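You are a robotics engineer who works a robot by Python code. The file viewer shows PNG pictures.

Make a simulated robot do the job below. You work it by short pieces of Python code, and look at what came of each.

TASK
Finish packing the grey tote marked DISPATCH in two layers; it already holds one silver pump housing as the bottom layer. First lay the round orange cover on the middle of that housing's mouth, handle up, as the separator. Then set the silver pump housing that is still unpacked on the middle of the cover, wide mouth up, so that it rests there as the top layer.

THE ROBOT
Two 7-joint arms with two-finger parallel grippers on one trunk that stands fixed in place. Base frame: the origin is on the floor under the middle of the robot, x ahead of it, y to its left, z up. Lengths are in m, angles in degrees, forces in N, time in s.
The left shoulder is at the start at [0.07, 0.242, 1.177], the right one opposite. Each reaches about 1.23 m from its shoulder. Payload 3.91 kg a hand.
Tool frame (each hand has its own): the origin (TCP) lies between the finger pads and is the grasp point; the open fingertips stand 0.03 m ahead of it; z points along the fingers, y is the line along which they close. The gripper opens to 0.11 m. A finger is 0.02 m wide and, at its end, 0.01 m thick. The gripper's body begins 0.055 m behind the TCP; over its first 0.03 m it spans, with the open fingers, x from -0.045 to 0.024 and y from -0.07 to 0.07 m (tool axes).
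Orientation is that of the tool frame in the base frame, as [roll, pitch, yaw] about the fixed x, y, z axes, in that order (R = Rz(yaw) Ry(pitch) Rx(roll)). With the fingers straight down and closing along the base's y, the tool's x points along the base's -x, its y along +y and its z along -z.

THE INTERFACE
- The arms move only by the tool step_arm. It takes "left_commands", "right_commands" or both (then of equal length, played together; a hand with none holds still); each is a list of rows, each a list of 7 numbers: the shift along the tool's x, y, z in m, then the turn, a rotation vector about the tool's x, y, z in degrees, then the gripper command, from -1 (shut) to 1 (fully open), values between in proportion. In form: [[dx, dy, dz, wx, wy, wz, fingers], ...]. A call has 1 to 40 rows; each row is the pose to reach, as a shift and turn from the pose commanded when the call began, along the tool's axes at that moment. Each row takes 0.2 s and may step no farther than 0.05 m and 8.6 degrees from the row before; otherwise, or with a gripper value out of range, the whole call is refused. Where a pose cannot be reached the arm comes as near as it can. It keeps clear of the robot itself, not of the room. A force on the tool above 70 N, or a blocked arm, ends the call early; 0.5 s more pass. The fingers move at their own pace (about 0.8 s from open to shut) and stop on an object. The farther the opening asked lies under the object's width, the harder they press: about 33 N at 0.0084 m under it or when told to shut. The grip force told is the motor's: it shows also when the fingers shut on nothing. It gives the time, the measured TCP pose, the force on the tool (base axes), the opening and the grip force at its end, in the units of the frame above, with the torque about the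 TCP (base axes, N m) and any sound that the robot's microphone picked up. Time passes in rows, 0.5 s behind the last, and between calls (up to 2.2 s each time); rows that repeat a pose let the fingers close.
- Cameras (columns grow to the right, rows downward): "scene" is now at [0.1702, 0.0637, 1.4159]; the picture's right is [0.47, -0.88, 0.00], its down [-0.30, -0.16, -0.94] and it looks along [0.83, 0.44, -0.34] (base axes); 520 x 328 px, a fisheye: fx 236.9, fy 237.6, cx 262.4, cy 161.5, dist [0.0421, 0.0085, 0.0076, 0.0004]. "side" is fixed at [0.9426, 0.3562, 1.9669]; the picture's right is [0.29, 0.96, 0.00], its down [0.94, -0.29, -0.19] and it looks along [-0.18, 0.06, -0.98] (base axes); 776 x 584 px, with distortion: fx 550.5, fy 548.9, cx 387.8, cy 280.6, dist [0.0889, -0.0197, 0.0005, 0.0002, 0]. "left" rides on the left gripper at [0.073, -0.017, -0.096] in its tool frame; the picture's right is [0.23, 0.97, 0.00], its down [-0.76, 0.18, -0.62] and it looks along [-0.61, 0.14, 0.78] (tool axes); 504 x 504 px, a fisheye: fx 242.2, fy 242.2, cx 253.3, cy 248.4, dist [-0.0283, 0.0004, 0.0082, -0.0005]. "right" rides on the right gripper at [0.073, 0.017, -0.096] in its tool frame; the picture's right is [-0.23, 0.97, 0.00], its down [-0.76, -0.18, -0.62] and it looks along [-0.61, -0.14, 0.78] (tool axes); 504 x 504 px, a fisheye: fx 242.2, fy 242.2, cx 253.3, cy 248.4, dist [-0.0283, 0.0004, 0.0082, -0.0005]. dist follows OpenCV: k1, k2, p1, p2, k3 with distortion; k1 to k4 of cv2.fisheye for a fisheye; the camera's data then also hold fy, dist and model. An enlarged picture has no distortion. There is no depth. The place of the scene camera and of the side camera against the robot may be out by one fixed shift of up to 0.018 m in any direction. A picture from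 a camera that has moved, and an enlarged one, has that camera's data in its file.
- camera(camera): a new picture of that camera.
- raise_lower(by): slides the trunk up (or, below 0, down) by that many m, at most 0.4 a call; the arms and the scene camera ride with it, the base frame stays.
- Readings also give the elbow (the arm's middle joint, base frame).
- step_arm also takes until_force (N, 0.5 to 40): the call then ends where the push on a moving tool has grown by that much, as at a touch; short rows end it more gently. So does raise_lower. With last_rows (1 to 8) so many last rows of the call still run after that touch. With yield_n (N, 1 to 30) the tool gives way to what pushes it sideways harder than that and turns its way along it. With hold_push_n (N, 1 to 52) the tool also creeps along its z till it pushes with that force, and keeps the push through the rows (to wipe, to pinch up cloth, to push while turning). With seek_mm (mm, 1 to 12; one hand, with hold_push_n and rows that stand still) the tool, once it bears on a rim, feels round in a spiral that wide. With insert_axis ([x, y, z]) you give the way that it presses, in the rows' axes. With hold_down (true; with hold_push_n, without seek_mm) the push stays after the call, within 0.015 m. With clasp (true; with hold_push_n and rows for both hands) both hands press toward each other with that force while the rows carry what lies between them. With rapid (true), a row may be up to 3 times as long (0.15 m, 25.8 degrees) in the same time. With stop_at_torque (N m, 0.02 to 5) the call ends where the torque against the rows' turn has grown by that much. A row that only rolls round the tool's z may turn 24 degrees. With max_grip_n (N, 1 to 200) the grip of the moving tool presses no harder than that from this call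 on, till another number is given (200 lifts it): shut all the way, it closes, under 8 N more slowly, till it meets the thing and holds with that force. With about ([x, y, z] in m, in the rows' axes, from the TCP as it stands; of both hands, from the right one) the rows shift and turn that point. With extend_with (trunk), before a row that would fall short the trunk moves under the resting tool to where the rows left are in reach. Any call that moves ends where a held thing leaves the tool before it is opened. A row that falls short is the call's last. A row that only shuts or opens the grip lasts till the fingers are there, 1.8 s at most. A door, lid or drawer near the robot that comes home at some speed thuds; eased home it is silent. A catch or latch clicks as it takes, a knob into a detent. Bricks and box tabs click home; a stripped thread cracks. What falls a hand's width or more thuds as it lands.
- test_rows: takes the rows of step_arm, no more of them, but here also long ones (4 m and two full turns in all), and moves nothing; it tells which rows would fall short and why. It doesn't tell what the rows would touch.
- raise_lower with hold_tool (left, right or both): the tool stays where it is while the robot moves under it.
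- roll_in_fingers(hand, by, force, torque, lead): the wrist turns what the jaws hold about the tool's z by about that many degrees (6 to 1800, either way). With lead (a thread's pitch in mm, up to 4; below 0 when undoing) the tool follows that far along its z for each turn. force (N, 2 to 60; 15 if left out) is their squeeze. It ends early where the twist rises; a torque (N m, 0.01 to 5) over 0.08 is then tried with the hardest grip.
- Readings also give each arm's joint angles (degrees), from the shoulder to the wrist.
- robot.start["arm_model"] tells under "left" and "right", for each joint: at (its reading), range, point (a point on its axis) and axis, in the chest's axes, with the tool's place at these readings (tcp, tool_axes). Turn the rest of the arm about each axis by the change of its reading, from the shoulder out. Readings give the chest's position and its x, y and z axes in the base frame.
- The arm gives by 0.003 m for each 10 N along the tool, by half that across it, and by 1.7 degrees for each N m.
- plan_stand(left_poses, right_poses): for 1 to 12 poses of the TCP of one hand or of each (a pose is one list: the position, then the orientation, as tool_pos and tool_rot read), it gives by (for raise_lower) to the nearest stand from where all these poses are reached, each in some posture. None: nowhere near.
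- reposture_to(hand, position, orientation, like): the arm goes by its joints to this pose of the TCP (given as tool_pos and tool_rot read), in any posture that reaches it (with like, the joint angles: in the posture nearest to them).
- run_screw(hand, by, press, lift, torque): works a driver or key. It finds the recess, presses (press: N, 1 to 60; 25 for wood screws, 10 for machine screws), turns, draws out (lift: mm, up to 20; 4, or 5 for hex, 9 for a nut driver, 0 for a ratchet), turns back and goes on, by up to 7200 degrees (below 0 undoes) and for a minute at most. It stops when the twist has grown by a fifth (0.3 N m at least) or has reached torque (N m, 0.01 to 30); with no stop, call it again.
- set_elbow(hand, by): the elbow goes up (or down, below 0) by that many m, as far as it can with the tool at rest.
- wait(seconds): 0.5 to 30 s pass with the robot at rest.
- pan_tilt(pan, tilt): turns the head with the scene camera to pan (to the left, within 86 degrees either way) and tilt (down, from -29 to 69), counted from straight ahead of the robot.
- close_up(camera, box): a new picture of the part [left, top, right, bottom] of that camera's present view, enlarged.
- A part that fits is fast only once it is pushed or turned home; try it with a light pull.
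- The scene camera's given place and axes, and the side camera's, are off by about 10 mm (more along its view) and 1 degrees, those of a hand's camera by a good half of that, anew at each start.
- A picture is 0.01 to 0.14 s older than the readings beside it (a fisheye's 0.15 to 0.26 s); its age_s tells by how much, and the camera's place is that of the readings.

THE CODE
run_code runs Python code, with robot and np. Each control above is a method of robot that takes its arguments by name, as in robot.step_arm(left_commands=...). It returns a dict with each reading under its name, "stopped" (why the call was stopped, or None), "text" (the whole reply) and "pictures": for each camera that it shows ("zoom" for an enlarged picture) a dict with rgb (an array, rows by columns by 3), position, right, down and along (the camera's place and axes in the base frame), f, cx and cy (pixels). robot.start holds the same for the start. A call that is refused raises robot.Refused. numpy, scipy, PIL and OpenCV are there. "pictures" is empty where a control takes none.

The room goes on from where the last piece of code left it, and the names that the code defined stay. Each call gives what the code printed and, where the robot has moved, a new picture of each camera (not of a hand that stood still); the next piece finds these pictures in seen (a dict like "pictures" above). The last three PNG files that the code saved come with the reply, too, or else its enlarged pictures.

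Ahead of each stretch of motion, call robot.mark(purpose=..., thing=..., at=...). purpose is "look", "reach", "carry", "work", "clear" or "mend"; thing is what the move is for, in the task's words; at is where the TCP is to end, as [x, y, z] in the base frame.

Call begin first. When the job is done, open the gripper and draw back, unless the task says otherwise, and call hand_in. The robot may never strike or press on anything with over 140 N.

Request:
begin()

```text
The code runs in /workdir/runs/start0.
clock: 0.0
left_tool_pos: [0.5471, 0.6245, 1.2349]
left_tool_rot: [-180.0, 0.0, -179.9]
left_wrist_force: [0.9, 0.2, 0.3]
left_ft_torque: [-0.01, 0.02, 0.0]
left_width: 0.1101
left_finger_force: 0.2
left_joint angles: [14.7, 104.5, 3.3, 110.9, 109.7, -101.3, 21.4]
left_elbow: [0.0717, 0.7651, 1.318]
right_tool_pos: [0.5415, 0.024, 1.181]
right_tool_rot: [-179.9, -0.1, 180.0]
right_wrist_force: [0.0, -0.1, 0.6]
right_ft_torque: [-0.02, 0.0, 0.01]
right_width: 0.1099
right_finger_force: 0.1
right_joint angles: [89.0, 25.2, -64.4, 122.4, 102.9, -111.5, 99.4]
right_elbow: [0.5778, -0.4416, 1.1831]
trunk travel left (down, up): [-0.622, 0.318]
chest position: [0.0082, 0.0049, 1.175]
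chest axes: [[1.0, 0.0, -0.0073], [0.0, 1.0, -0.0038], [0.0073, 0.0038, 1.0]]
head pan, tilt: [27.9, 19.4]
at 0 s; pictures: scene, right, left, side
```

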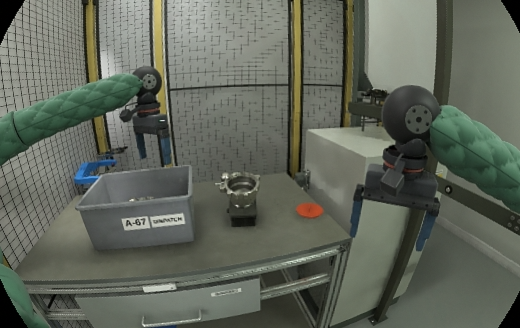

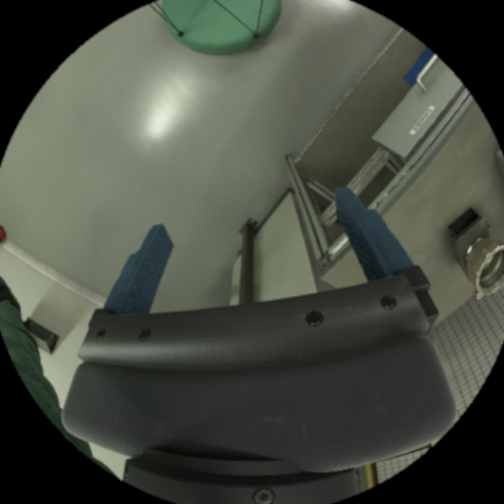

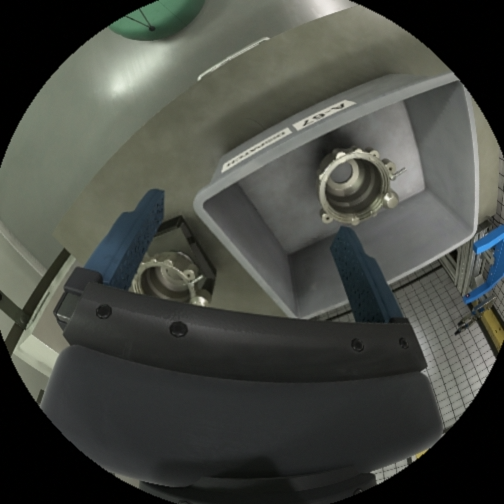

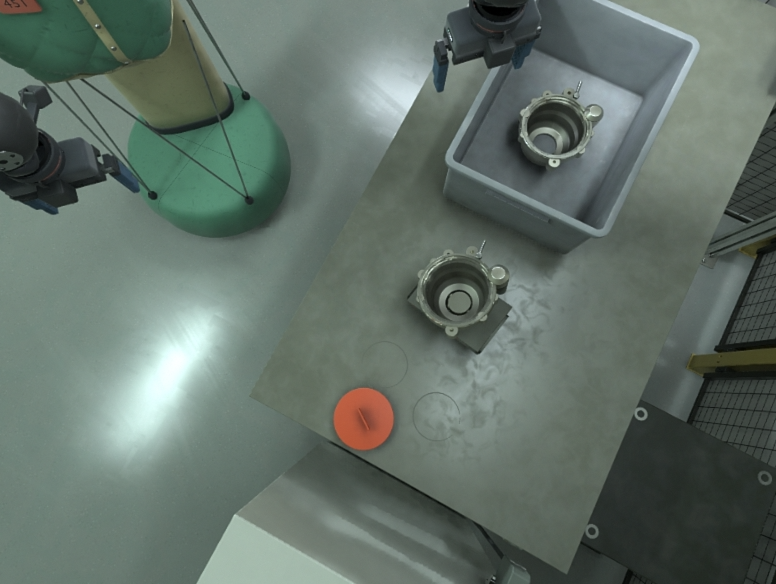

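```python
from PIL import Image
import cv2
print({k:(v if k not in('pictures',) else None) for k,v in robot.start.items() if k!='text'})
for k,p in robot.start['pictures'].items():
    print(k,{a:(b if a!='rgb' else b.shape) for a,b in p.items()})
Z={}
for n,(c,b) in {'s_cov':('side',[313,368,413,468]),'s_h2':('side',[395,225,535,365]),'s_h1':('side',[495,60,625,190])}.items():
    r=robot.close_up(camera=c,box=b); Z[n]=r['pictures']['zoom']
    print({a:(b if a!='rgb' else b.shape) for a,b in Z[n].items()})
```

```text
{'stopped': None, 'clock': 0.0, 'left_tool_pos': [0.5471, 0.6245, 1.2349], 'left_tool_rot': [-180.0, 0.0, -179.9], 'left_wrist_force': [0.9, 0.2, 0.3], 'left_ft_torque': [-0.01, 0.02, 0.0], 'left_width': 0.1101, 'left_finger_force': 0.2, 'left_joint angles': [14.7, 104.5, 3.3, 110.9, 109.7, -101.3, 21.4], 'left_elbow': [0.0717, 0.7651, 1.318], 'right_tool_pos': [0.5415, 0.024, 1.181], 'right_tool_rot': [-179.9, -0.1, 180.0], 'right_wrist_force': [0.0, -0.1, 0.6], 'right_ft_torque': [-0.02, 0.0, 0.01], 'right_width': 0.1099, 'right_finger_force': 0.1, 'right_joint angles': [89.0, 25.2, -64.4, 122.4, 102.9, -111.5, 99.4], 'right_elbow': [0.5778, -0.4416, 1.1831], 'trunk travel left (down, up)': [-0.622, 0.318], 'chest position': [0.0082, 0.0049, 1.175], 'chest axes': [[1.0, 0.0, -0.0073], [0.0, 1.0, -0.0038], [0.0073, 0.0038, 1.0]], 'head pan, tilt': [27.9, 19.4], 'pictures': None, 'arm_model': {'left': {'at': [14.68, 104.52, 3.32, 110.9, 109.74, -101.29, 21.4], 'range': [[-66.0, 170.0], [-23.0, 147.0], [-147.0, 147.0], [2.0, 144.0], [-164.0, 164.0], [-115.0, 115.0], [-172.0, 172.0]], 'point': [[0.0614, 0.1514, 0.0018], [0.0614, 0.238, 0.0021], [0.0508, 0.3949, 0.042], [0.0613, 0.7605, 0.1467], [0.217, 0.7363, 0.1922], [0.526, 0.6142, 0.262], [0.5267, 0.6146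, 0.207]], 'axis': [[0.0, -1.0, -0.0038], [0.9655, -0.001, 0.2604], [0.0653, -0.9671, -0.2458], [0.3075, 0.2538, -0.9171], [-0.9101, 0.3597, -0.2057], [-0.3652, -0.9309, -0.0118], [-0.0138, -0.0073, 0.9999]], 'slides': [False, False, False, False, False, False, False], 'tcp': [0.5286, 0.6156, 0.072], 'tool_axes': [[-0.9999, 0.0005, -0.0138], [0.0004, 1.0, 0.0073], [0.0138, 0.0073, -0.9999]]}, 'right': {'at': [89.02, 25.17, -64.43, 122.4, 102.94, -111.46, 99.45], 'range': [[-66.0, 170.0], [-23.0, 147.0], [-147.0, 147.0], [2.0, 144.0], [-164.0, 164.0], [-115.0, 115.0], [-172.0, 172.0]], 'point': [[0.0614, -0.1603, 0.0006], [0.0614, -0.247, 0.0002], [0.2083, -0.316, -0.0014], [0.5653, -0.4467, 0.0106], [0.5762, -0.2975, 0.0779], [0.5227, 0.0133, 0.2033], [0.5235, 0.0137, 0.1483]], 'axis': [[0.0, -1.0, -0.0038], [-0.0098, 0.0038, -0.9999], [0.905, -0.4252, -0.0105], [-0.1748, -0.3941, 0.9023], [-0.1575, 0.9158, 0.3695], [0.9864, 0.1638, 0.0145], [0.0136, 0.0063, -0.9999]], 'slides': [False, False, False, False, False, False, False], 'tcp': [0.5253, 0.0145, 0.0133], 'tool_axes': [[-0.9999, 0.0003, -0.0136], [0.0002, 1.0, 0.0063], [0.0136, 0.0063, -0.9999]]}}}
scene {'position': array([0.1702, 0.0637, 1.4159]), 'right': array([ 0.4685, -0.8835,  0.    ]), 'down': array([-0.3008, -0.1595, -0.9403]), 'along': array([ 0.8307,  0.4405, -0.3405]), 'f': 236.9, 'cx': 262.4, 'cy': 161.5, 'fy': 237.6, 'dist': array([0.0421, 0.0085, 0.0076, 0.0004]), 'model': 'fisheye', 'age_s': 0.21, 'rgb': (328, 520, 3)}
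right {'position': array([0.4691, 0.0397, 1.2763]), 'right': array([ 2.279e-01,  9.737e-01, -6.000e-04]), 'down': array([ 0.7606, -0.1776,  0.6244]), 'along': array([ 0.6078, -0.1428, -0.7811]), 'f': 242.2, 'cx': 253.3, 'cy': 248.4, 'fy': 242.2, 'dist': array([-0.0283,  0.0004,  0.0082, -0.0005]), 'model': 'fisheye', 'age_s': 0.224, 'rgb': (504, 504, 3)}
left {'position': array([0.4745, 0.6076, 1.3299]), 'right': array([-2.266e-01,  9.740e-01,  6.000e-04]), 'down': array([0.7622, 0.1769, 0.6228]), 'along': array([ 0.6065,  0.1416, -0.7824]), 'f': 242.2, 'cx': 253.3, 'cy': 248.4, 'fy': 242.2, 'dist': array([-0.0283,  0.0004,  0.0082, -0.0005]), 'model': 'fisheye', 'age_s': 0.164, 'rgb': (504, 504, 3)}
side {'position': array([0.9426, 0.3562, 1.9669]), 'right': array([0.2912, 0.9566, 0.    ]), 'down': array([ 0.9392, -0.2859, -0.1899]), 'along': array([-0.1817,  0.0553, -0.9818]), 'f': 550.5, 'cx': 387.8, 'cy': 280.6, 'fy': 548.9, 'dist': array([ 0.0889, -0.0197,  0.0005,  0.0002,  0.    ]), 'model': 'radial', 'age_s': 0.03, 'rgb': (584, 776, 3)}
{'position': array([0.9426, 0.3562, 1.9669]), 'right': array([0.2912, 0.9566, 0.    ]), 'down': array([ 0.9392, -0.2859, -0.1899]), 'along': array([-0.1817,  0.0553, -0.9818]), 'f': 3255.5, 'cx': 534.0, 'cy': -516.4, 'age_s': 0.03, 'rgb': (584, 776, 3)}
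{'position': array([0.9426, 0.3562, 1.9669]), 'right': array([0.2912, 0.9566, 0.    ]), 'down': array([ 0.9392, -0.2859, -0.1899]), 'along': array([-0.1817,  0.0553, -0.9818]), 'f': 2292.8, 'cx': 68.3, 'cy': 231.8, 'age_s': 0.03, 'rgb': (584, 776, 3)}
{'position': array([0.9426, 0.3562, 1.9669]), 'right': array([0.2912, 0.9566, 0.    ]), 'down': array([ 0.9392, -0.2859, -0.1899]), 'along': array([-0.1817,  0.0553, -0.9818]), 'f': 2501.9, 'cx': -381.4, 'cy': 989.5, 'age_s': 0.03, 'rgb': (584, 776, 3)}
at 0 s; pictures: 002_zoom.png, 003_zoom.png, 004_zoom.png
```

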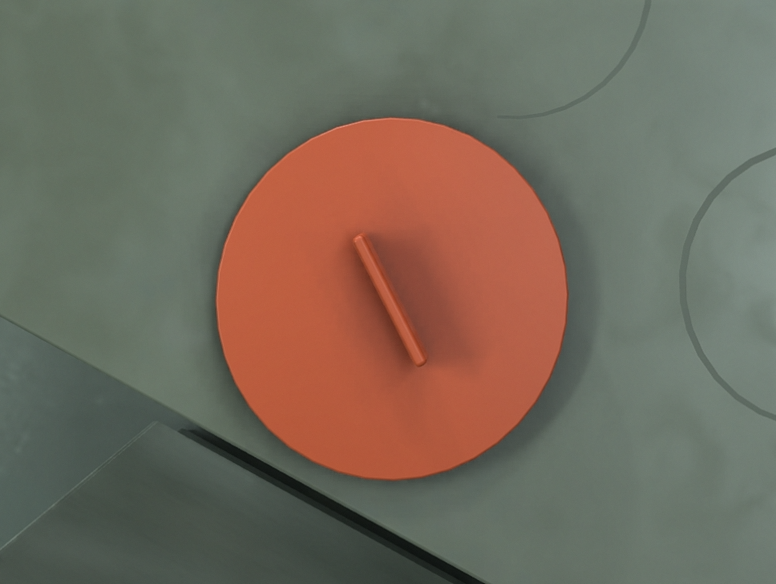

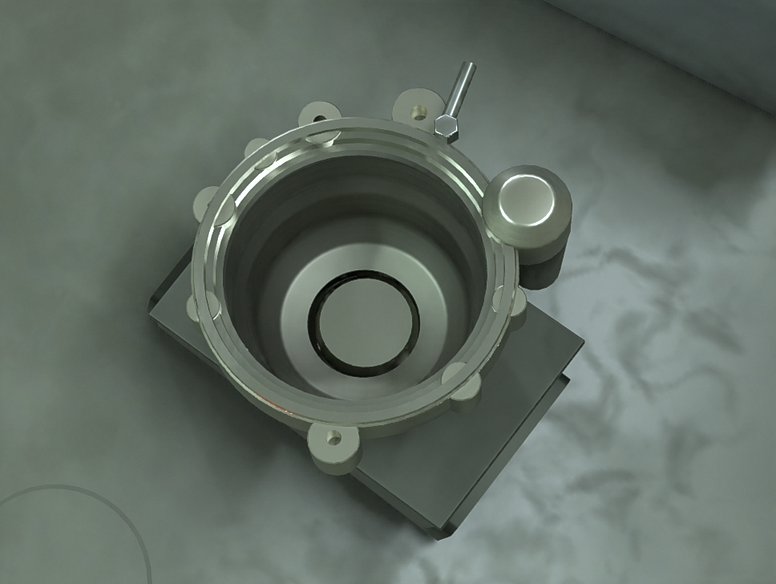

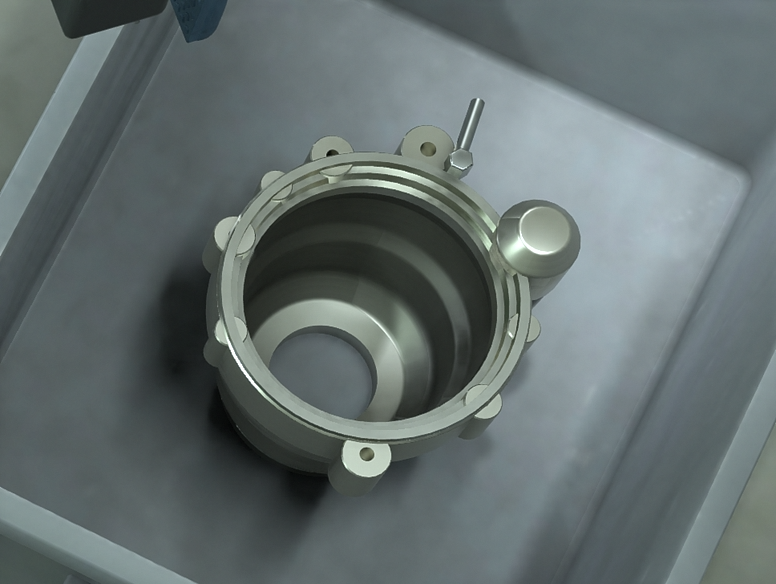

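```python
for n,(c,b) in {'c_cov':('scene',[285,190,335,230]),'c_h2':('scene',[205,160,280,235]),'c_tote':('scene',[65,150,210,260])}.items():
    r=robot.close_up(camera=c,box=b); Z[n]=r['pictures']['zoom']
    print({a:(b if a!='rgb' else b.shape) for a,b in Z[n].items()})
```

```text
{'position': array([0.1702, 0.0637, 1.4159]), 'right': array([ 0.4685, -0.8835,  0.    ]), 'down': array([-0.3008, -0.1595, -0.9403]), 'along': array([ 0.8307,  0.4405, -0.3405]), 'f': 1939.8, 'cx': -146.7, 'cy': -152.2, 'age_s': 0.21, 'rgb': (520, 520, 3)}
{'position': array([0.1702, 0.0637, 1.4159]), 'right': array([ 0.4685, -0.8835,  0.    ]), 'down': array([-0.3008, -0.1595, -0.9403]), 'along': array([ 0.8307,  0.4405, -0.3405]), 'f': 1573.7, 'cx': 398.9, 'cy': 9.9, 'age_s': 0.21, 'rgb': (520, 520, 3)}
{'position': array([0.1702, 0.0637, 1.4159]), 'right': array([ 0.4685, -0.8835,  0.    ]), 'down': array([-0.3008, -0.1595, -0.9403]), 'along': array([ 0.8307,  0.4405, -0.3405]), 'f': 586.8, 'cx': 651.7, 'cy': 115.5, 'age_s': 0.21, 'rgb': (520, 520, 3)}
at 0 s; pictures: 005_zoom.png, 006_zoom.png, 007_zoom.png
```

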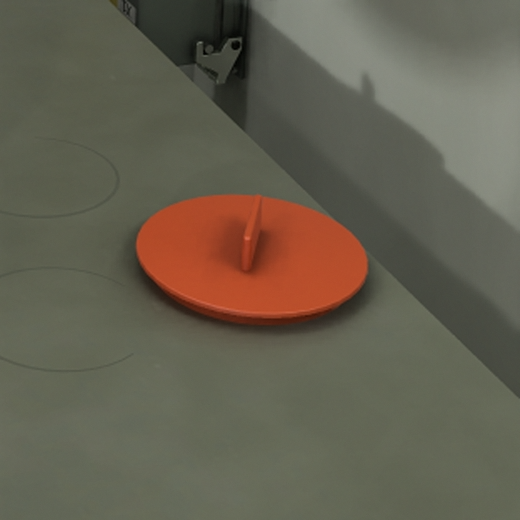

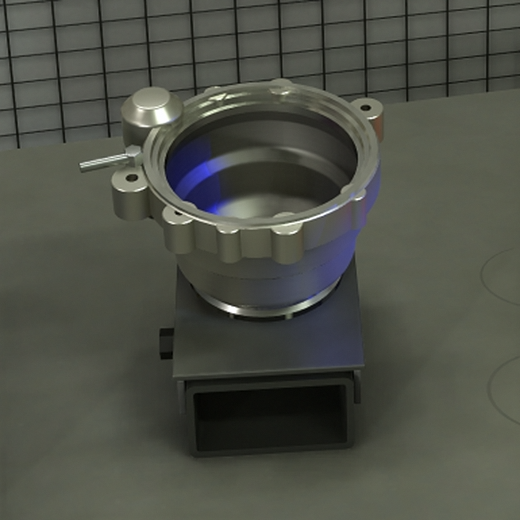

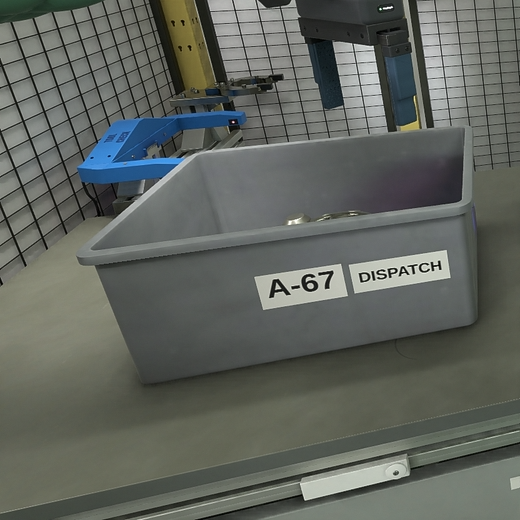

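```python
from scipy.spatial.transform import Rotation as Rot
from scipy.optimize import least_squares
for n,(c,b) in {'l_h1':('left',[305,135,415,245]),'l_h2':('left',[120,205,230,315]),'r_h2':('right',[424,200,504,310])}.items():
    r=robot.close_up(camera=c,box=b); Z[n]=r['pictures']['zoom']
    print({a:(b if a!='rgb' else b.shape) for a,b in Z[n].items()})
def ray(p,u,v):
    f=p['f'];fy=p.get('fy',f)
    pt=np.array([[[u,v]]],float);K=np.array([[f,0,p['cx']],[0,fy,p['cy']],[0,0,1]])
    m=p.get('model')
    if m=='fisheye': x,y=cv2.fisheye.undistortPoints(pt,K,np.array(p['dist']))[0,0]
    elif m=='radial': x,y=cv2.undistortPoints(pt,K,np.array(p['dist']))[0,0]
    else: x,y=(u-p['cx'])/f,(v-p['cy'])/fy
    d=x*p['right']+y*p['down']+p['along']
    return np.array(p['position']),d/np.linalg.norm(d)
def proj(p,X):
    X=np.atleast_2d(X).astype(float)-p['position']
    c=np.stack([X@p['right'],X@p['down'],X@p['along']],1)
    f=p['f'];fy=p.get('fy',f);K=np.array([[f,0,p['cx']],[0,fy,p['cy']],[0,0,1]])
    m=p.get('model')
    if m=='fisheye': return cv2.fisheye.projectPoints(c[None],np.zeros(3),np.zeros(3),K,np.array(p['dist']))[0][0]
    if m=='radial': return cv2.projectPoints(c,np.zeros(3),np.zeros(3),K,np.array(p['dist']))[0][:,0]
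    return np.stack([c[:,0]/c[:,2]*f+p['cx'],c[:,1]/c[:,2]*fy+p['cy']],1)
def tri(*obs):
    A=np.zeros((3,3));b=np.zeros(3);R=[]
    for p,u,v in obs:
        o,d=ray(p,u,v);M=np.eye(3)-np.outer(d,d);A+=M;b+=M@o;R.append((o,M))
    X=np.linalg.solve(A,b)
    return X.round(4),[round(float(np.linalg.norm(M@(X-o))),4) for o,M in R]
def onz(p,u,v,z):
    o,d=ray(p,u,v);return o+d*(z-o[2])/d[2]
print('handle near',tri((Z['s_cov'],359,238),(Z['c_cov'],247,238)))
print('handle far',tri((Z['s_cov'],421,361),(Z['c_cov'],260,196)))
print('h2 cap',tri((Z['s_h2'],527,199),(Z['c_h2'],151,97)))
print('h2 hole',tri((Z['s_h2'],334,437),(Z['c_h2'],366,107)))
print('h2 hole2',tri((Z['s_h2'],419,112),(Z['c_h2'],132,178)))
print('h2 pipe',tri((Z['s_h2'],470,63),(Z['c_h2'],81,166)))
```

```text
{'position': array([0.4745, 0.6076, 1.3299]), 'right': array([-2.266e-01,  9.740e-01,  6.000e-04]), 'down': array([0.7622, 0.1769, 0.6228]), 'along': array([ 0.6065,  0.1416, -0.7824]), 'f': 744.8, 'cx': -161.9, 'cy': 490.6, 'age_s': 0.164, 'rgb': (504, 504, 3)}
{'position': array([0.4745, 0.6076, 1.3299]), 'right': array([-2.266e-01,  9.740e-01,  6.000e-04]), 'down': array([0.7622, 0.1769, 0.6228]), 'along': array([ 0.6065,  0.1416, -0.7824]), 'f': 925.9, 'cx': 593.5, 'cy': 198.4, 'age_s': 0.164, 'rgb': (504, 504, 3)}
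{'position': array([0.4691, 0.0397, 1.2763]), 'right': array([ 2.279e-01,  9.737e-01, -6.000e-04]), 'down': array([ 0.7606, -0.1776,  0.6244]), 'along': array([ 0.6078, -0.1428, -0.7811]), 'f': 511.3, 'cx': -443.5, 'cy': 225.3, 'age_s': 0.224, 'rgb': (504, 504, 3)}
handle near (array([0.9659, 0.284 , 0.9266]), [0.0093, 0.0093])
handle far (array([1.0073, 0.291 , 0.9262]), [0.0102, 0.0102])
h2 cap (array([0.8221, 0.5775, 1.0704]), [0.0092, 0.0092])
h2 hole (array([0.8884, 0.4758, 1.0587]), [0.009, 0.009])
h2 hole2 (array([0.7711, 0.5534, 1.0473]), [0.0087, 0.0087])
h2 pipe (array([0.7593, 0.5782, 1.0541]), [0.0092, 0.0092])
at 0 s; pictures: 008_zoom.png, 009_zoom.png, 010_zoom.png
```

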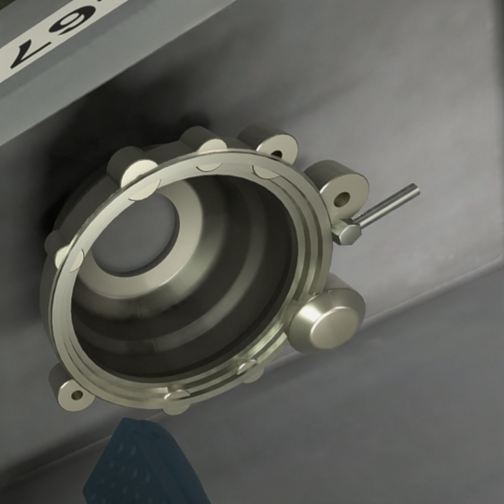

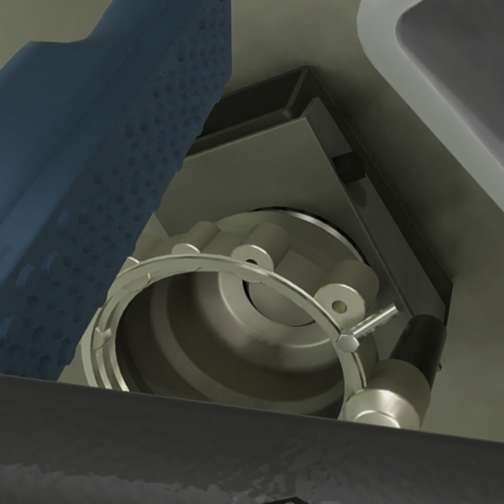

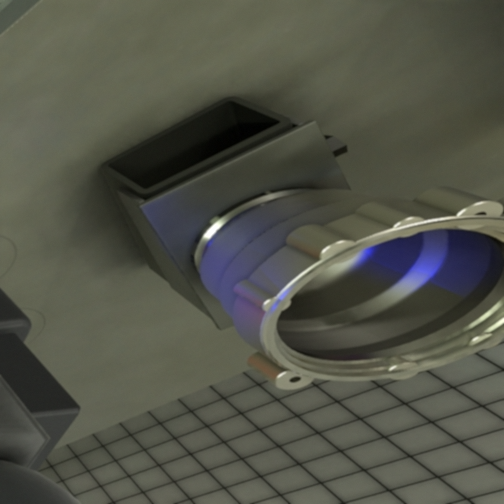

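```python
for n,(c,b) in {'s_lf':('side',[420,10,550,110]),'s_rf':('side',[10,130,150,230]),'c_lf':('scene',[120,110,185,175])}.items():
    r=robot.close_up(camera=c,box=b); Z[n]=r['pictures']['zoom']
S=robot.start
def pose(r,h): return np.array(r[h+'_tool_pos']),Rot.from_euler('xyz',r[h+'_tool_rot'],degrees=True).as_matrix()
for n,h in (('s_lf','left'),('s_rf','right'),('c_lf','left')):
    p,R=pose(S,h); im=Z[n]['rgb'].copy()
    for sy in(-1,1):
        pts=[p+R@np.array([sx*.01,sy*y,.03]) for sx,y in((-1,.055),(1,.055),(1,.065),(-1,.065))]
        uv=proj(Z[n],pts);print(n,sy,uv.round(0).tolist())
        cv2.polylines(im,[uv.round().astype(np.int32)],True,(255,0,0),1)
    Image.fromarray(im).save(n+'.png')
```

```text
s_lf -1 [[180.0, 488.0], [156.0, 419.0], [118.0, 430.0], [143.0, 499.0]]
s_lf 1 [[592.0, 372.0], [565.0, 304.0], [602.0, 293.0], [629.0, 361.0]]
s_rf -1 [[303.0, 484.0], [288.0, 415.0], [251.0, 425.0], [265.0, 495.0]]
s_rf 1 [[714.0, 369.0], [698.0, 300.0], [735.0, 290.0], [751.0, 358.0]]
c_lf -1 [[379.0, 401.0], [337.0, 416.0], [355.0, 420.0], [396.0, 405.0]]
c_lf 1 [[205.0, 361.0], [163.0, 374.0], [148.0, 370.0], [191.0, 357.0]]
at 0 s; pictures: s_lf.png, s_rf.png, c_lf.png
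```

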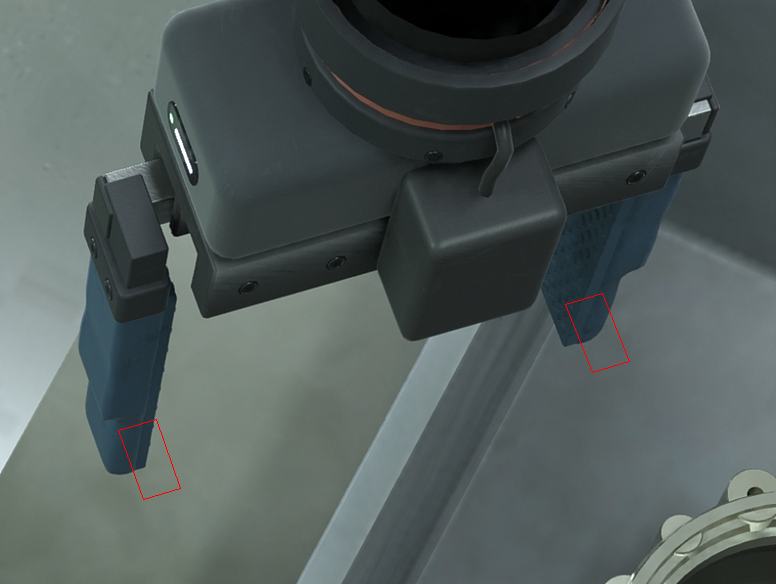

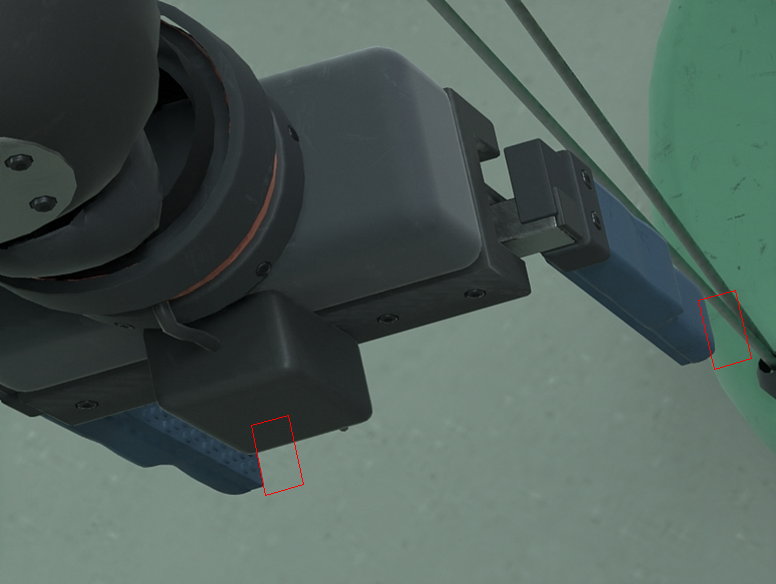

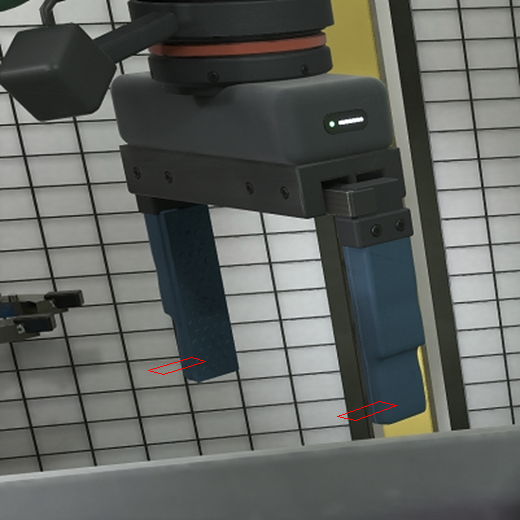

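```python
for n,(c,b) in {'c_rf':('scene',[340,170,450,270]),'l_f':('left',[120,160,380,300]),'r_f':('right',[120,160,380,300])}.items():
    r=robot.close_up(camera=c,box=b); Z[n]=r['pictures']['zoom']
for n,h in (('c_rf','right'),('l_f','left'),('r_f','right')):
    p,R=pose(S,h); im=Z[n]['rgb'].copy()
    for sy in(-1,1):
        pts=[p+R@np.array([sx*.01,sy*y,.03]) for sx,y in((-1,.055),(1,.055),(1,.065),(-1,.065))]
        uv=proj(Z[n],pts);print(n,sy,uv.round(0).tolist())
        cv2.polylines(im,[uv.round().astype(np.int32)],True,(255,0,0),1)
    Image.fromarray(im).resize((im.shape[1]*2,im.shape[0]*2),Image.BICUBIC).save(n+'.png')
```

```text
c_rf -1 [[280.0, 326.0], [285.0, 353.0], [311.0, 360.0], [304.0, 333.0]]
c_rf 1 [[45.0, 260.0], [40.0, 281.0], [20.0, 275.0], [26.0, 254.0]]
l_f -1 [[105.0, 230.0], [104.0, 178.0], [73.0, 172.0], [76.0, 224.0]]
l_f 1 [[388.0, 284.0], [411.0, 242.0], [436.0, 247.0], [411.0, 288.0]]
r_f -1 [[135.0, 282.0], [112.0, 240.0], [87.0, 246.0], [112.0, 287.0]]
r_f 1 [[418.0, 227.0], [419.0, 175.0], [451.0, 168.0], [447.0, 221.0]]
at 0 s; pictures: c_rf.png, l_f.png, r_f.png
```

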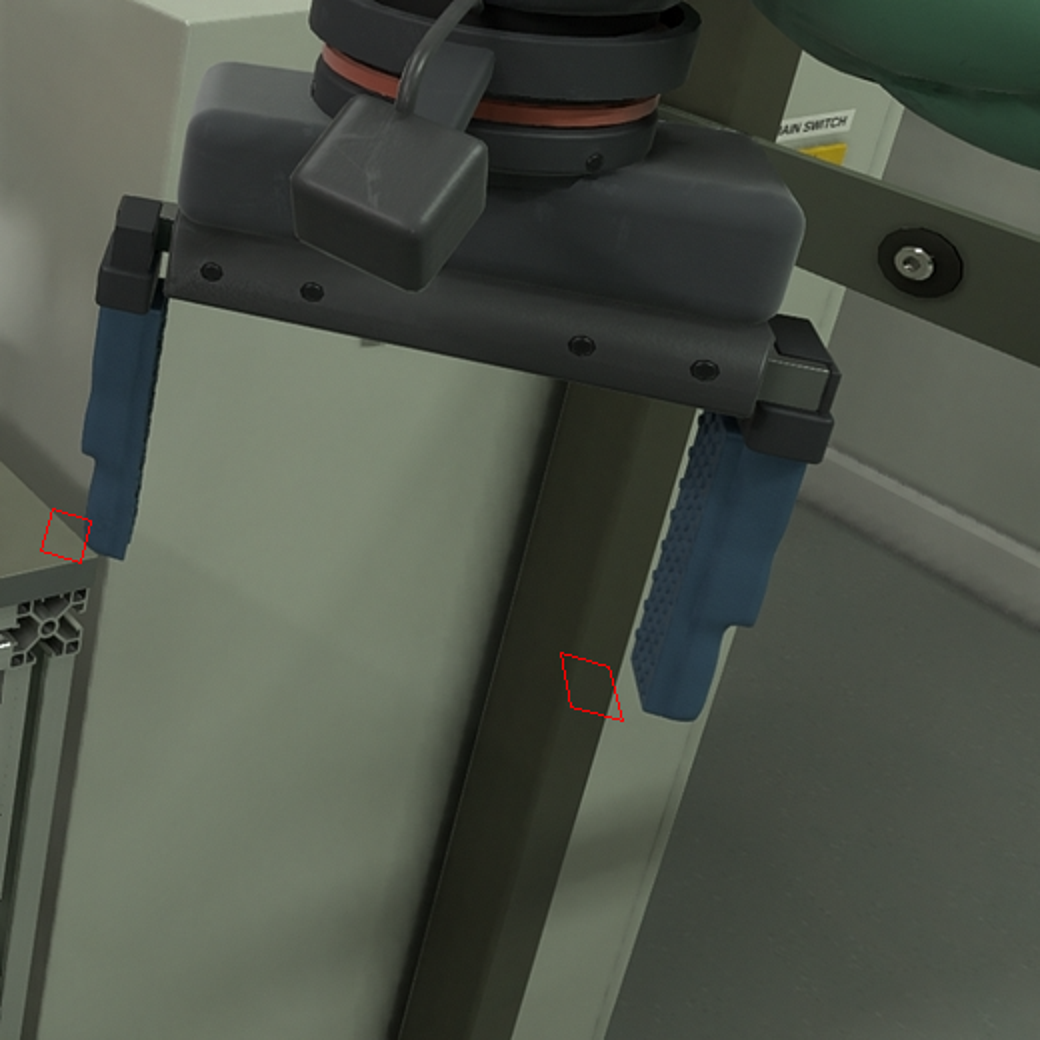

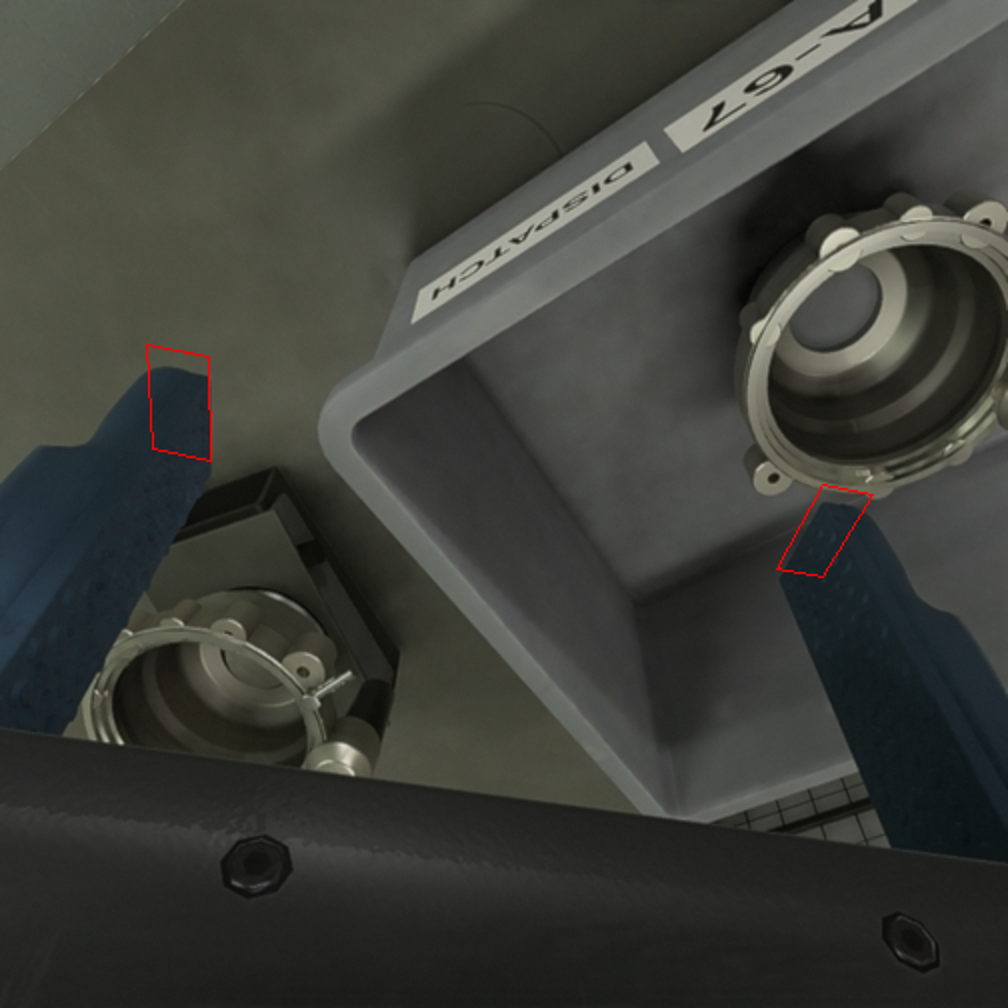

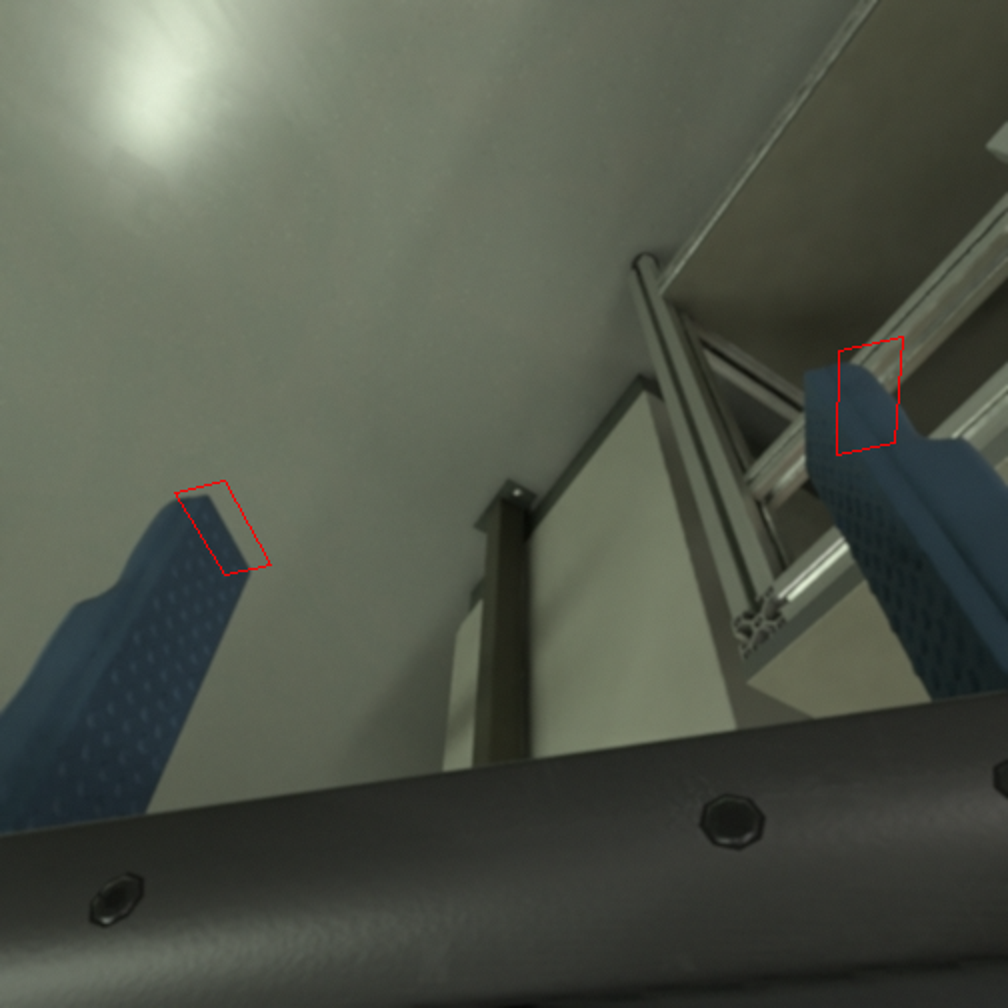

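```python
CAM={'s':0,'c':1,'l':2,'r':3}
def corr(p,ci,C):
    c=C[ci];A=np.stack([p['right'],p['down'],p['along']],1)
    U,_,Vt=np.linalg.svd(A);A=U@Vt
    A2=A@Rot.from_rotvec(c[3:]).as_matrix()
    q=dict(p);q['position']=p['position']+A@c[:3];q['right'],q['down'],q['along']=A2.T
    return q
PL,PR=pose(S,'left'),pose(S,'right')
# known: (pic, pose, sx, y, u,v)
KN=[('s_lf',PL,-1,-.055,146,466),('s_lf',PL,-1,.055,565,347),('s_rf',PR,-1,-.055,264,486),('s_rf',PR,-1,.055,684,365),
('c_lf',PL,-1,.055,238,372),('c_lf',PL,1,.055,199,382),('c_lf',PL,1,-.055,374,421),
('c_rf',PR,1,.055,62,279.5),('c_rf',PR,1,-.055,320.5,355),('c_rf',PR,-1,-.055,316,331),
('l_f',PL,-1,-.055,105.5,233.5),('l_f',PL,1,-.055,104.5,187.5),('l_f',PL,-1,.055,390,288),('l_f',PL,1,.055,411,251.5),
('r_f',PR,-1,-.055,125,287),('r_f',PR,1,-.055,104,247.5),('r_f',PR,-1,.055,403,234),('r_f',PR,1,.055,403,187)]
PT={'2A':[('s_h2',334,437),('c_h2',366,107),('r_h2',295,379)],
'2B':[('s_h2',419,112),('c_h2',132,178),('l_h2',340,306)],
'2C':[('s_h2',319,119),('c_h2',179,212),('l_h2',253,262),('r_h2',484,211)],
'2cap':[('s_h2',527,199),('c_h2',151,97)],
'2hex':[('s_h2',446,125),('c_h2',133,151),('l_h2',348,342)],
'2pipe':[('s_h2',470,63),('c_h2',81,166),('l_h2',396,309)],
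'1A':[('s_h1',367,454),('l_h1',77,395)],'1B':[('s_h1',428,149),('l_h1',342,199)],'1C':[('s_h1',332,154),('l_h1',276,155)],
'1cap':[('s_h1',543,229),('l_h1',334,327),('c_tote',297,215)],'1hex':[('s_h1',461,159),('l_h1',349,235)],'1pipe':[('s_h1',478,100),('l_h1',417,188)],
'hn':[('s_cov',359,238),('c_cov',247,238)],'hf':[('s_cov',421,361),('c_cov',260,196)],
'fx1':[('s_h2',150,314),('c_h2',364,367),('r_h2',142,205)],
'fx2':[('c_h2',173,376),('r_h2',316,122),('l_h2',304,117)],
'fxb':[('c_h2',193,456),('r_h2',230,97),('l_h2',308,66)],
}
def BA(C0=None,verbose=True):
    names=list(PT)
    X0=np.array([tri(*[(Z[n],u,v) for n,u,v in PT[k]])[0] for k in names])
    def res(x,pr=False):
        C=x[:24].reshape(4,6);hw=x[24];X=x[25:].reshape(-1,3);r=[]
        Q={n:corr(Z[n],CAM[n[0]],C) for n in set([k[0] for k in KN]+[o[0] for k in names for o in PT[k]])}
        for n,(p,R),sx,y,u,v in KN:
            e=proj(Q[n],p+R@np.array([sx*hw,y,.03]))[0]-[u,v];r+=list(e/3)
            if pr:print(n,e.round(1),end='; ')
        for k,Xk in zip(names,X):
            for n,u,v in PT[k]:
                e=proj(Q[n],Xk)[0]-[u,v];r+=list(e/1.2)
                if pr:print(k,n,e.round(1),end='; ')
        for i in range(4):
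            r+=list(C[i,:3]/(.013 if i<2 else .004))+list(C[i,3:]/np.radians(.8 if i<2 else .45))
        r.append((hw-.0095)/.001)
        return np.array(r)
    s=least_squares(res,np.r_[np.zeros(24),.0095,X0.ravel()],x_scale=.01,loss='soft_l1')
    if verbose: res(s.x,True);print()
    C=s.x[:24].reshape(4,6);print((C[:,:3]*1000).round(1),np.degrees(C[:,3:]).round(2),s.x[24])
    sd=np.sqrt(np.diag(np.linalg.inv(s.jac.T@s.jac)))[25:].reshape(-1,3)
    X=dict(zip(names,s.x[25:].reshape(-1,3)))
    for k,d in zip(names,sd):print(k,X[k].round(4),(d*1000).round(1))
    return C,X
C,X=BA()
def Q(n): return corr(Z[n],CAM[n[0]],C)
```

```text
s_lf [2.8 0.7]; s_lf [-2.5 -1. ]; s_rf [ 1.7 -0.5]; s_rf [-6.1  0.9]; c_lf [ 0.7 -2.3]; c_lf [ 1.  -0.5]; c_lf [-2.3  0.2]; c_rf [1.4 1.9]; c_rf [0.1 0.6]; c_rf [-1.3 -0.8]; l_f [0.6 1.5]; l_f [0.7 0.8]; l_f [-0.4 -1.2]; l_f [-0.7 -2.5]; r_f [-0.1 -1. ]; r_f [-0.   1.2]; r_f [ 0.7 -0.9]; r_f [0.6 0.1]; 2A s_h2 [-0.3  0.6]; 2A c_h2 [0.1 0.6]; 2A r_h2 [ 1.  -0.1]; 2B s_h2 [0.3 0.1]; 2B c_h2 [-0.3  0.1]; 2B l_h2 [-0.4 -0.1]; 2C s_h2 [ 1.3 -0.7]; 2C c_h2 [-0.9  0.9]; 2C l_h2 [-1.1  0. ]; 2C r_h2 [-0.5  2.1]; 2cap s_h2 [ 0.1 -0.1]; 2cap c_h2 [0.1 0. ]; 2hex s_h2 [-0.1 -0.1]; 2hex c_h2 [0.  0.2]; 2hex l_h2 [0.1 0.2]; 2pipe s_h2 [-0.8  0.5]; 2pipe c_h2 [-0.2 -1.6]; 2pipe l_h2 [ 0.7 -0.5]; 1A s_h1 [ 0.1 -0.1]; 1A l_h1 [-0.2 -0.1]; 1B s_h1 [ 0.1 -0.1]; 1B l_h1 [-0.2 -0. ]; 1C s_h1 [ 0.3 -0.2]; 1C l_h1 [-0.4 -0.1]; 1cap s_h1 [-0.2  0.1]; 1cap l_h1 [0.2 0.4]; 1cap c_tote [-0.5  0.4]; 1hex s_h1 [-0.1  0.1]; 1hex l_h1 [0.2 0. ]; 1pipe s_h1 [-0.3  0.3]; 1pipe l_h1 [0.4 0.1]; hn s_cov [ 0.2 -0.1]; hn c_cov [ 0.3 -0. ]; hf s_cov [-0.3  0.2]; hf c_cov [-0.8  0. ]; fx1 s_h2 [ 0.5 -0.9]; fx1 c_h2 [ 0.2 -0.4]; fx1 r_h2 [-1.3  0.2]; fx2 c_h2 [ 0.7 -0. ]; fx2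 r_h2 [ 0.2 -1. ]; fx2 l_h2 [0.1 0.3]; fxb c_h2 [ 0.8 -0.2]; fxb r_h2 [ 0.2 -0.7]; fxb l_h2 [ 0.3 -0.1]; 
[[ 7.5  0.4  5.2]
 [ 0.5  6.1  4.5]
 [-0.7 -2.2 -0.4]
 [ 3.9 -2.  -2.6]] [[-0.11 -0.09  0.43]
 [ 0.67 -1.23  0.31]
 [-0.02  0.1   0.42]
 [ 0.13  0.15 -0.24]] 0.00914721288362843
2A [0.8886 0.4875 1.0597] [1.2 0.8 2.2]
2B [0.7717 0.5652 1.0475] [1.2 0.8 1.7]
2C [0.7606 0.5269 1.0406] [1.2 0.8 1.7]
2cap [0.8224 0.5892 1.0713] [1.2 0.9 2. ]
2hex [0.7819 0.5715 1.0578] [1.1 0.8 1.7]
2pipe [0.7599 0.5896 1.0551] [1.2 0.8 1.7]
1A [0.644  0.7766 0.9918] [1.5 1.6 2.2]
1B [0.5244 0.8484 0.9932] [1.5 2.4 3. ]
1C [0.5145 0.8091 0.9933] [1.4 2.2 3. ]
1cap [0.5766 0.8759 1.0028] [1.5 2.2 2.3]
1hex [0.5362 0.8558 1.0011] [1.5 2.3 2.8]
1pipe [0.5123 0.8733 0.9989] [1.5 2.6 3. ]
hn [0.9652 0.2971 0.9295] [1.8 1.  3. ]
hf [1.0062 0.3044 0.9296] [2.  1.  3.3]
fx1 [0.8045 0.4424 0.9489] [1.6 0.8 2.2]
fx2 [0.7479 0.5268 0.9498] [1.6 1.  2. ]
fxb [0.7492 0.5178 0.902 ] [1.8 1.2 2.3]
at 0 s; pictures: none, as the robot has not moved
```

```python
ks=['A','B','C','cap','hex','pipe']
P1=np.array([X['1'+k] for k in ks]);P2=np.array([X['2'+k] for k in ks])
R12,rs=Rot.align_vectors(P2-P2.mean(0),P1-P1.mean(0));print(R12.as_euler('xyz',degrees=True),rs,R12.apply([0,0,1]))
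for P in(P1,P2):
    n=np.cross(P[1]-P[0],P[2]-P[0]);n/=np.linalg.norm(n);print(n,np.degrees(np.arccos(n[2])),np.degrees(np.arctan2(n[1],n[0])))
for n,(c,b) in {'s_h2b':('side',[410,238,515,340]),'s_h1b':('side',[510,78,610,172]),'c_h2b':('scene',[215,168,265,215])}.items():
    r=robot.close_up(camera=c,box=b); Z[n]=r['pictures']['zoom']
    im=Z[n]['rgb'];Image.fromarray(im).resize((im.shape[1]*2,im.shape[0]*2),Image.BICUBIC).save(n+'.png')
```

```text
[  8.07162363 -11.08526791  -3.0841534 ] 0.002044351094970812 [-0.19764364 -0.12996539  0.97162029]
[1.21141626e-02 4.17600469e-04 9.99926534e-01] 0.6945196794744465 1.9743233011189099
[-0.18370148 -0.12292956  0.97526514] 12.770022194695711 -146.210308741024
at 0 s; pictures: s_h2b.png, s_h1b.png, c_h2b.png
```

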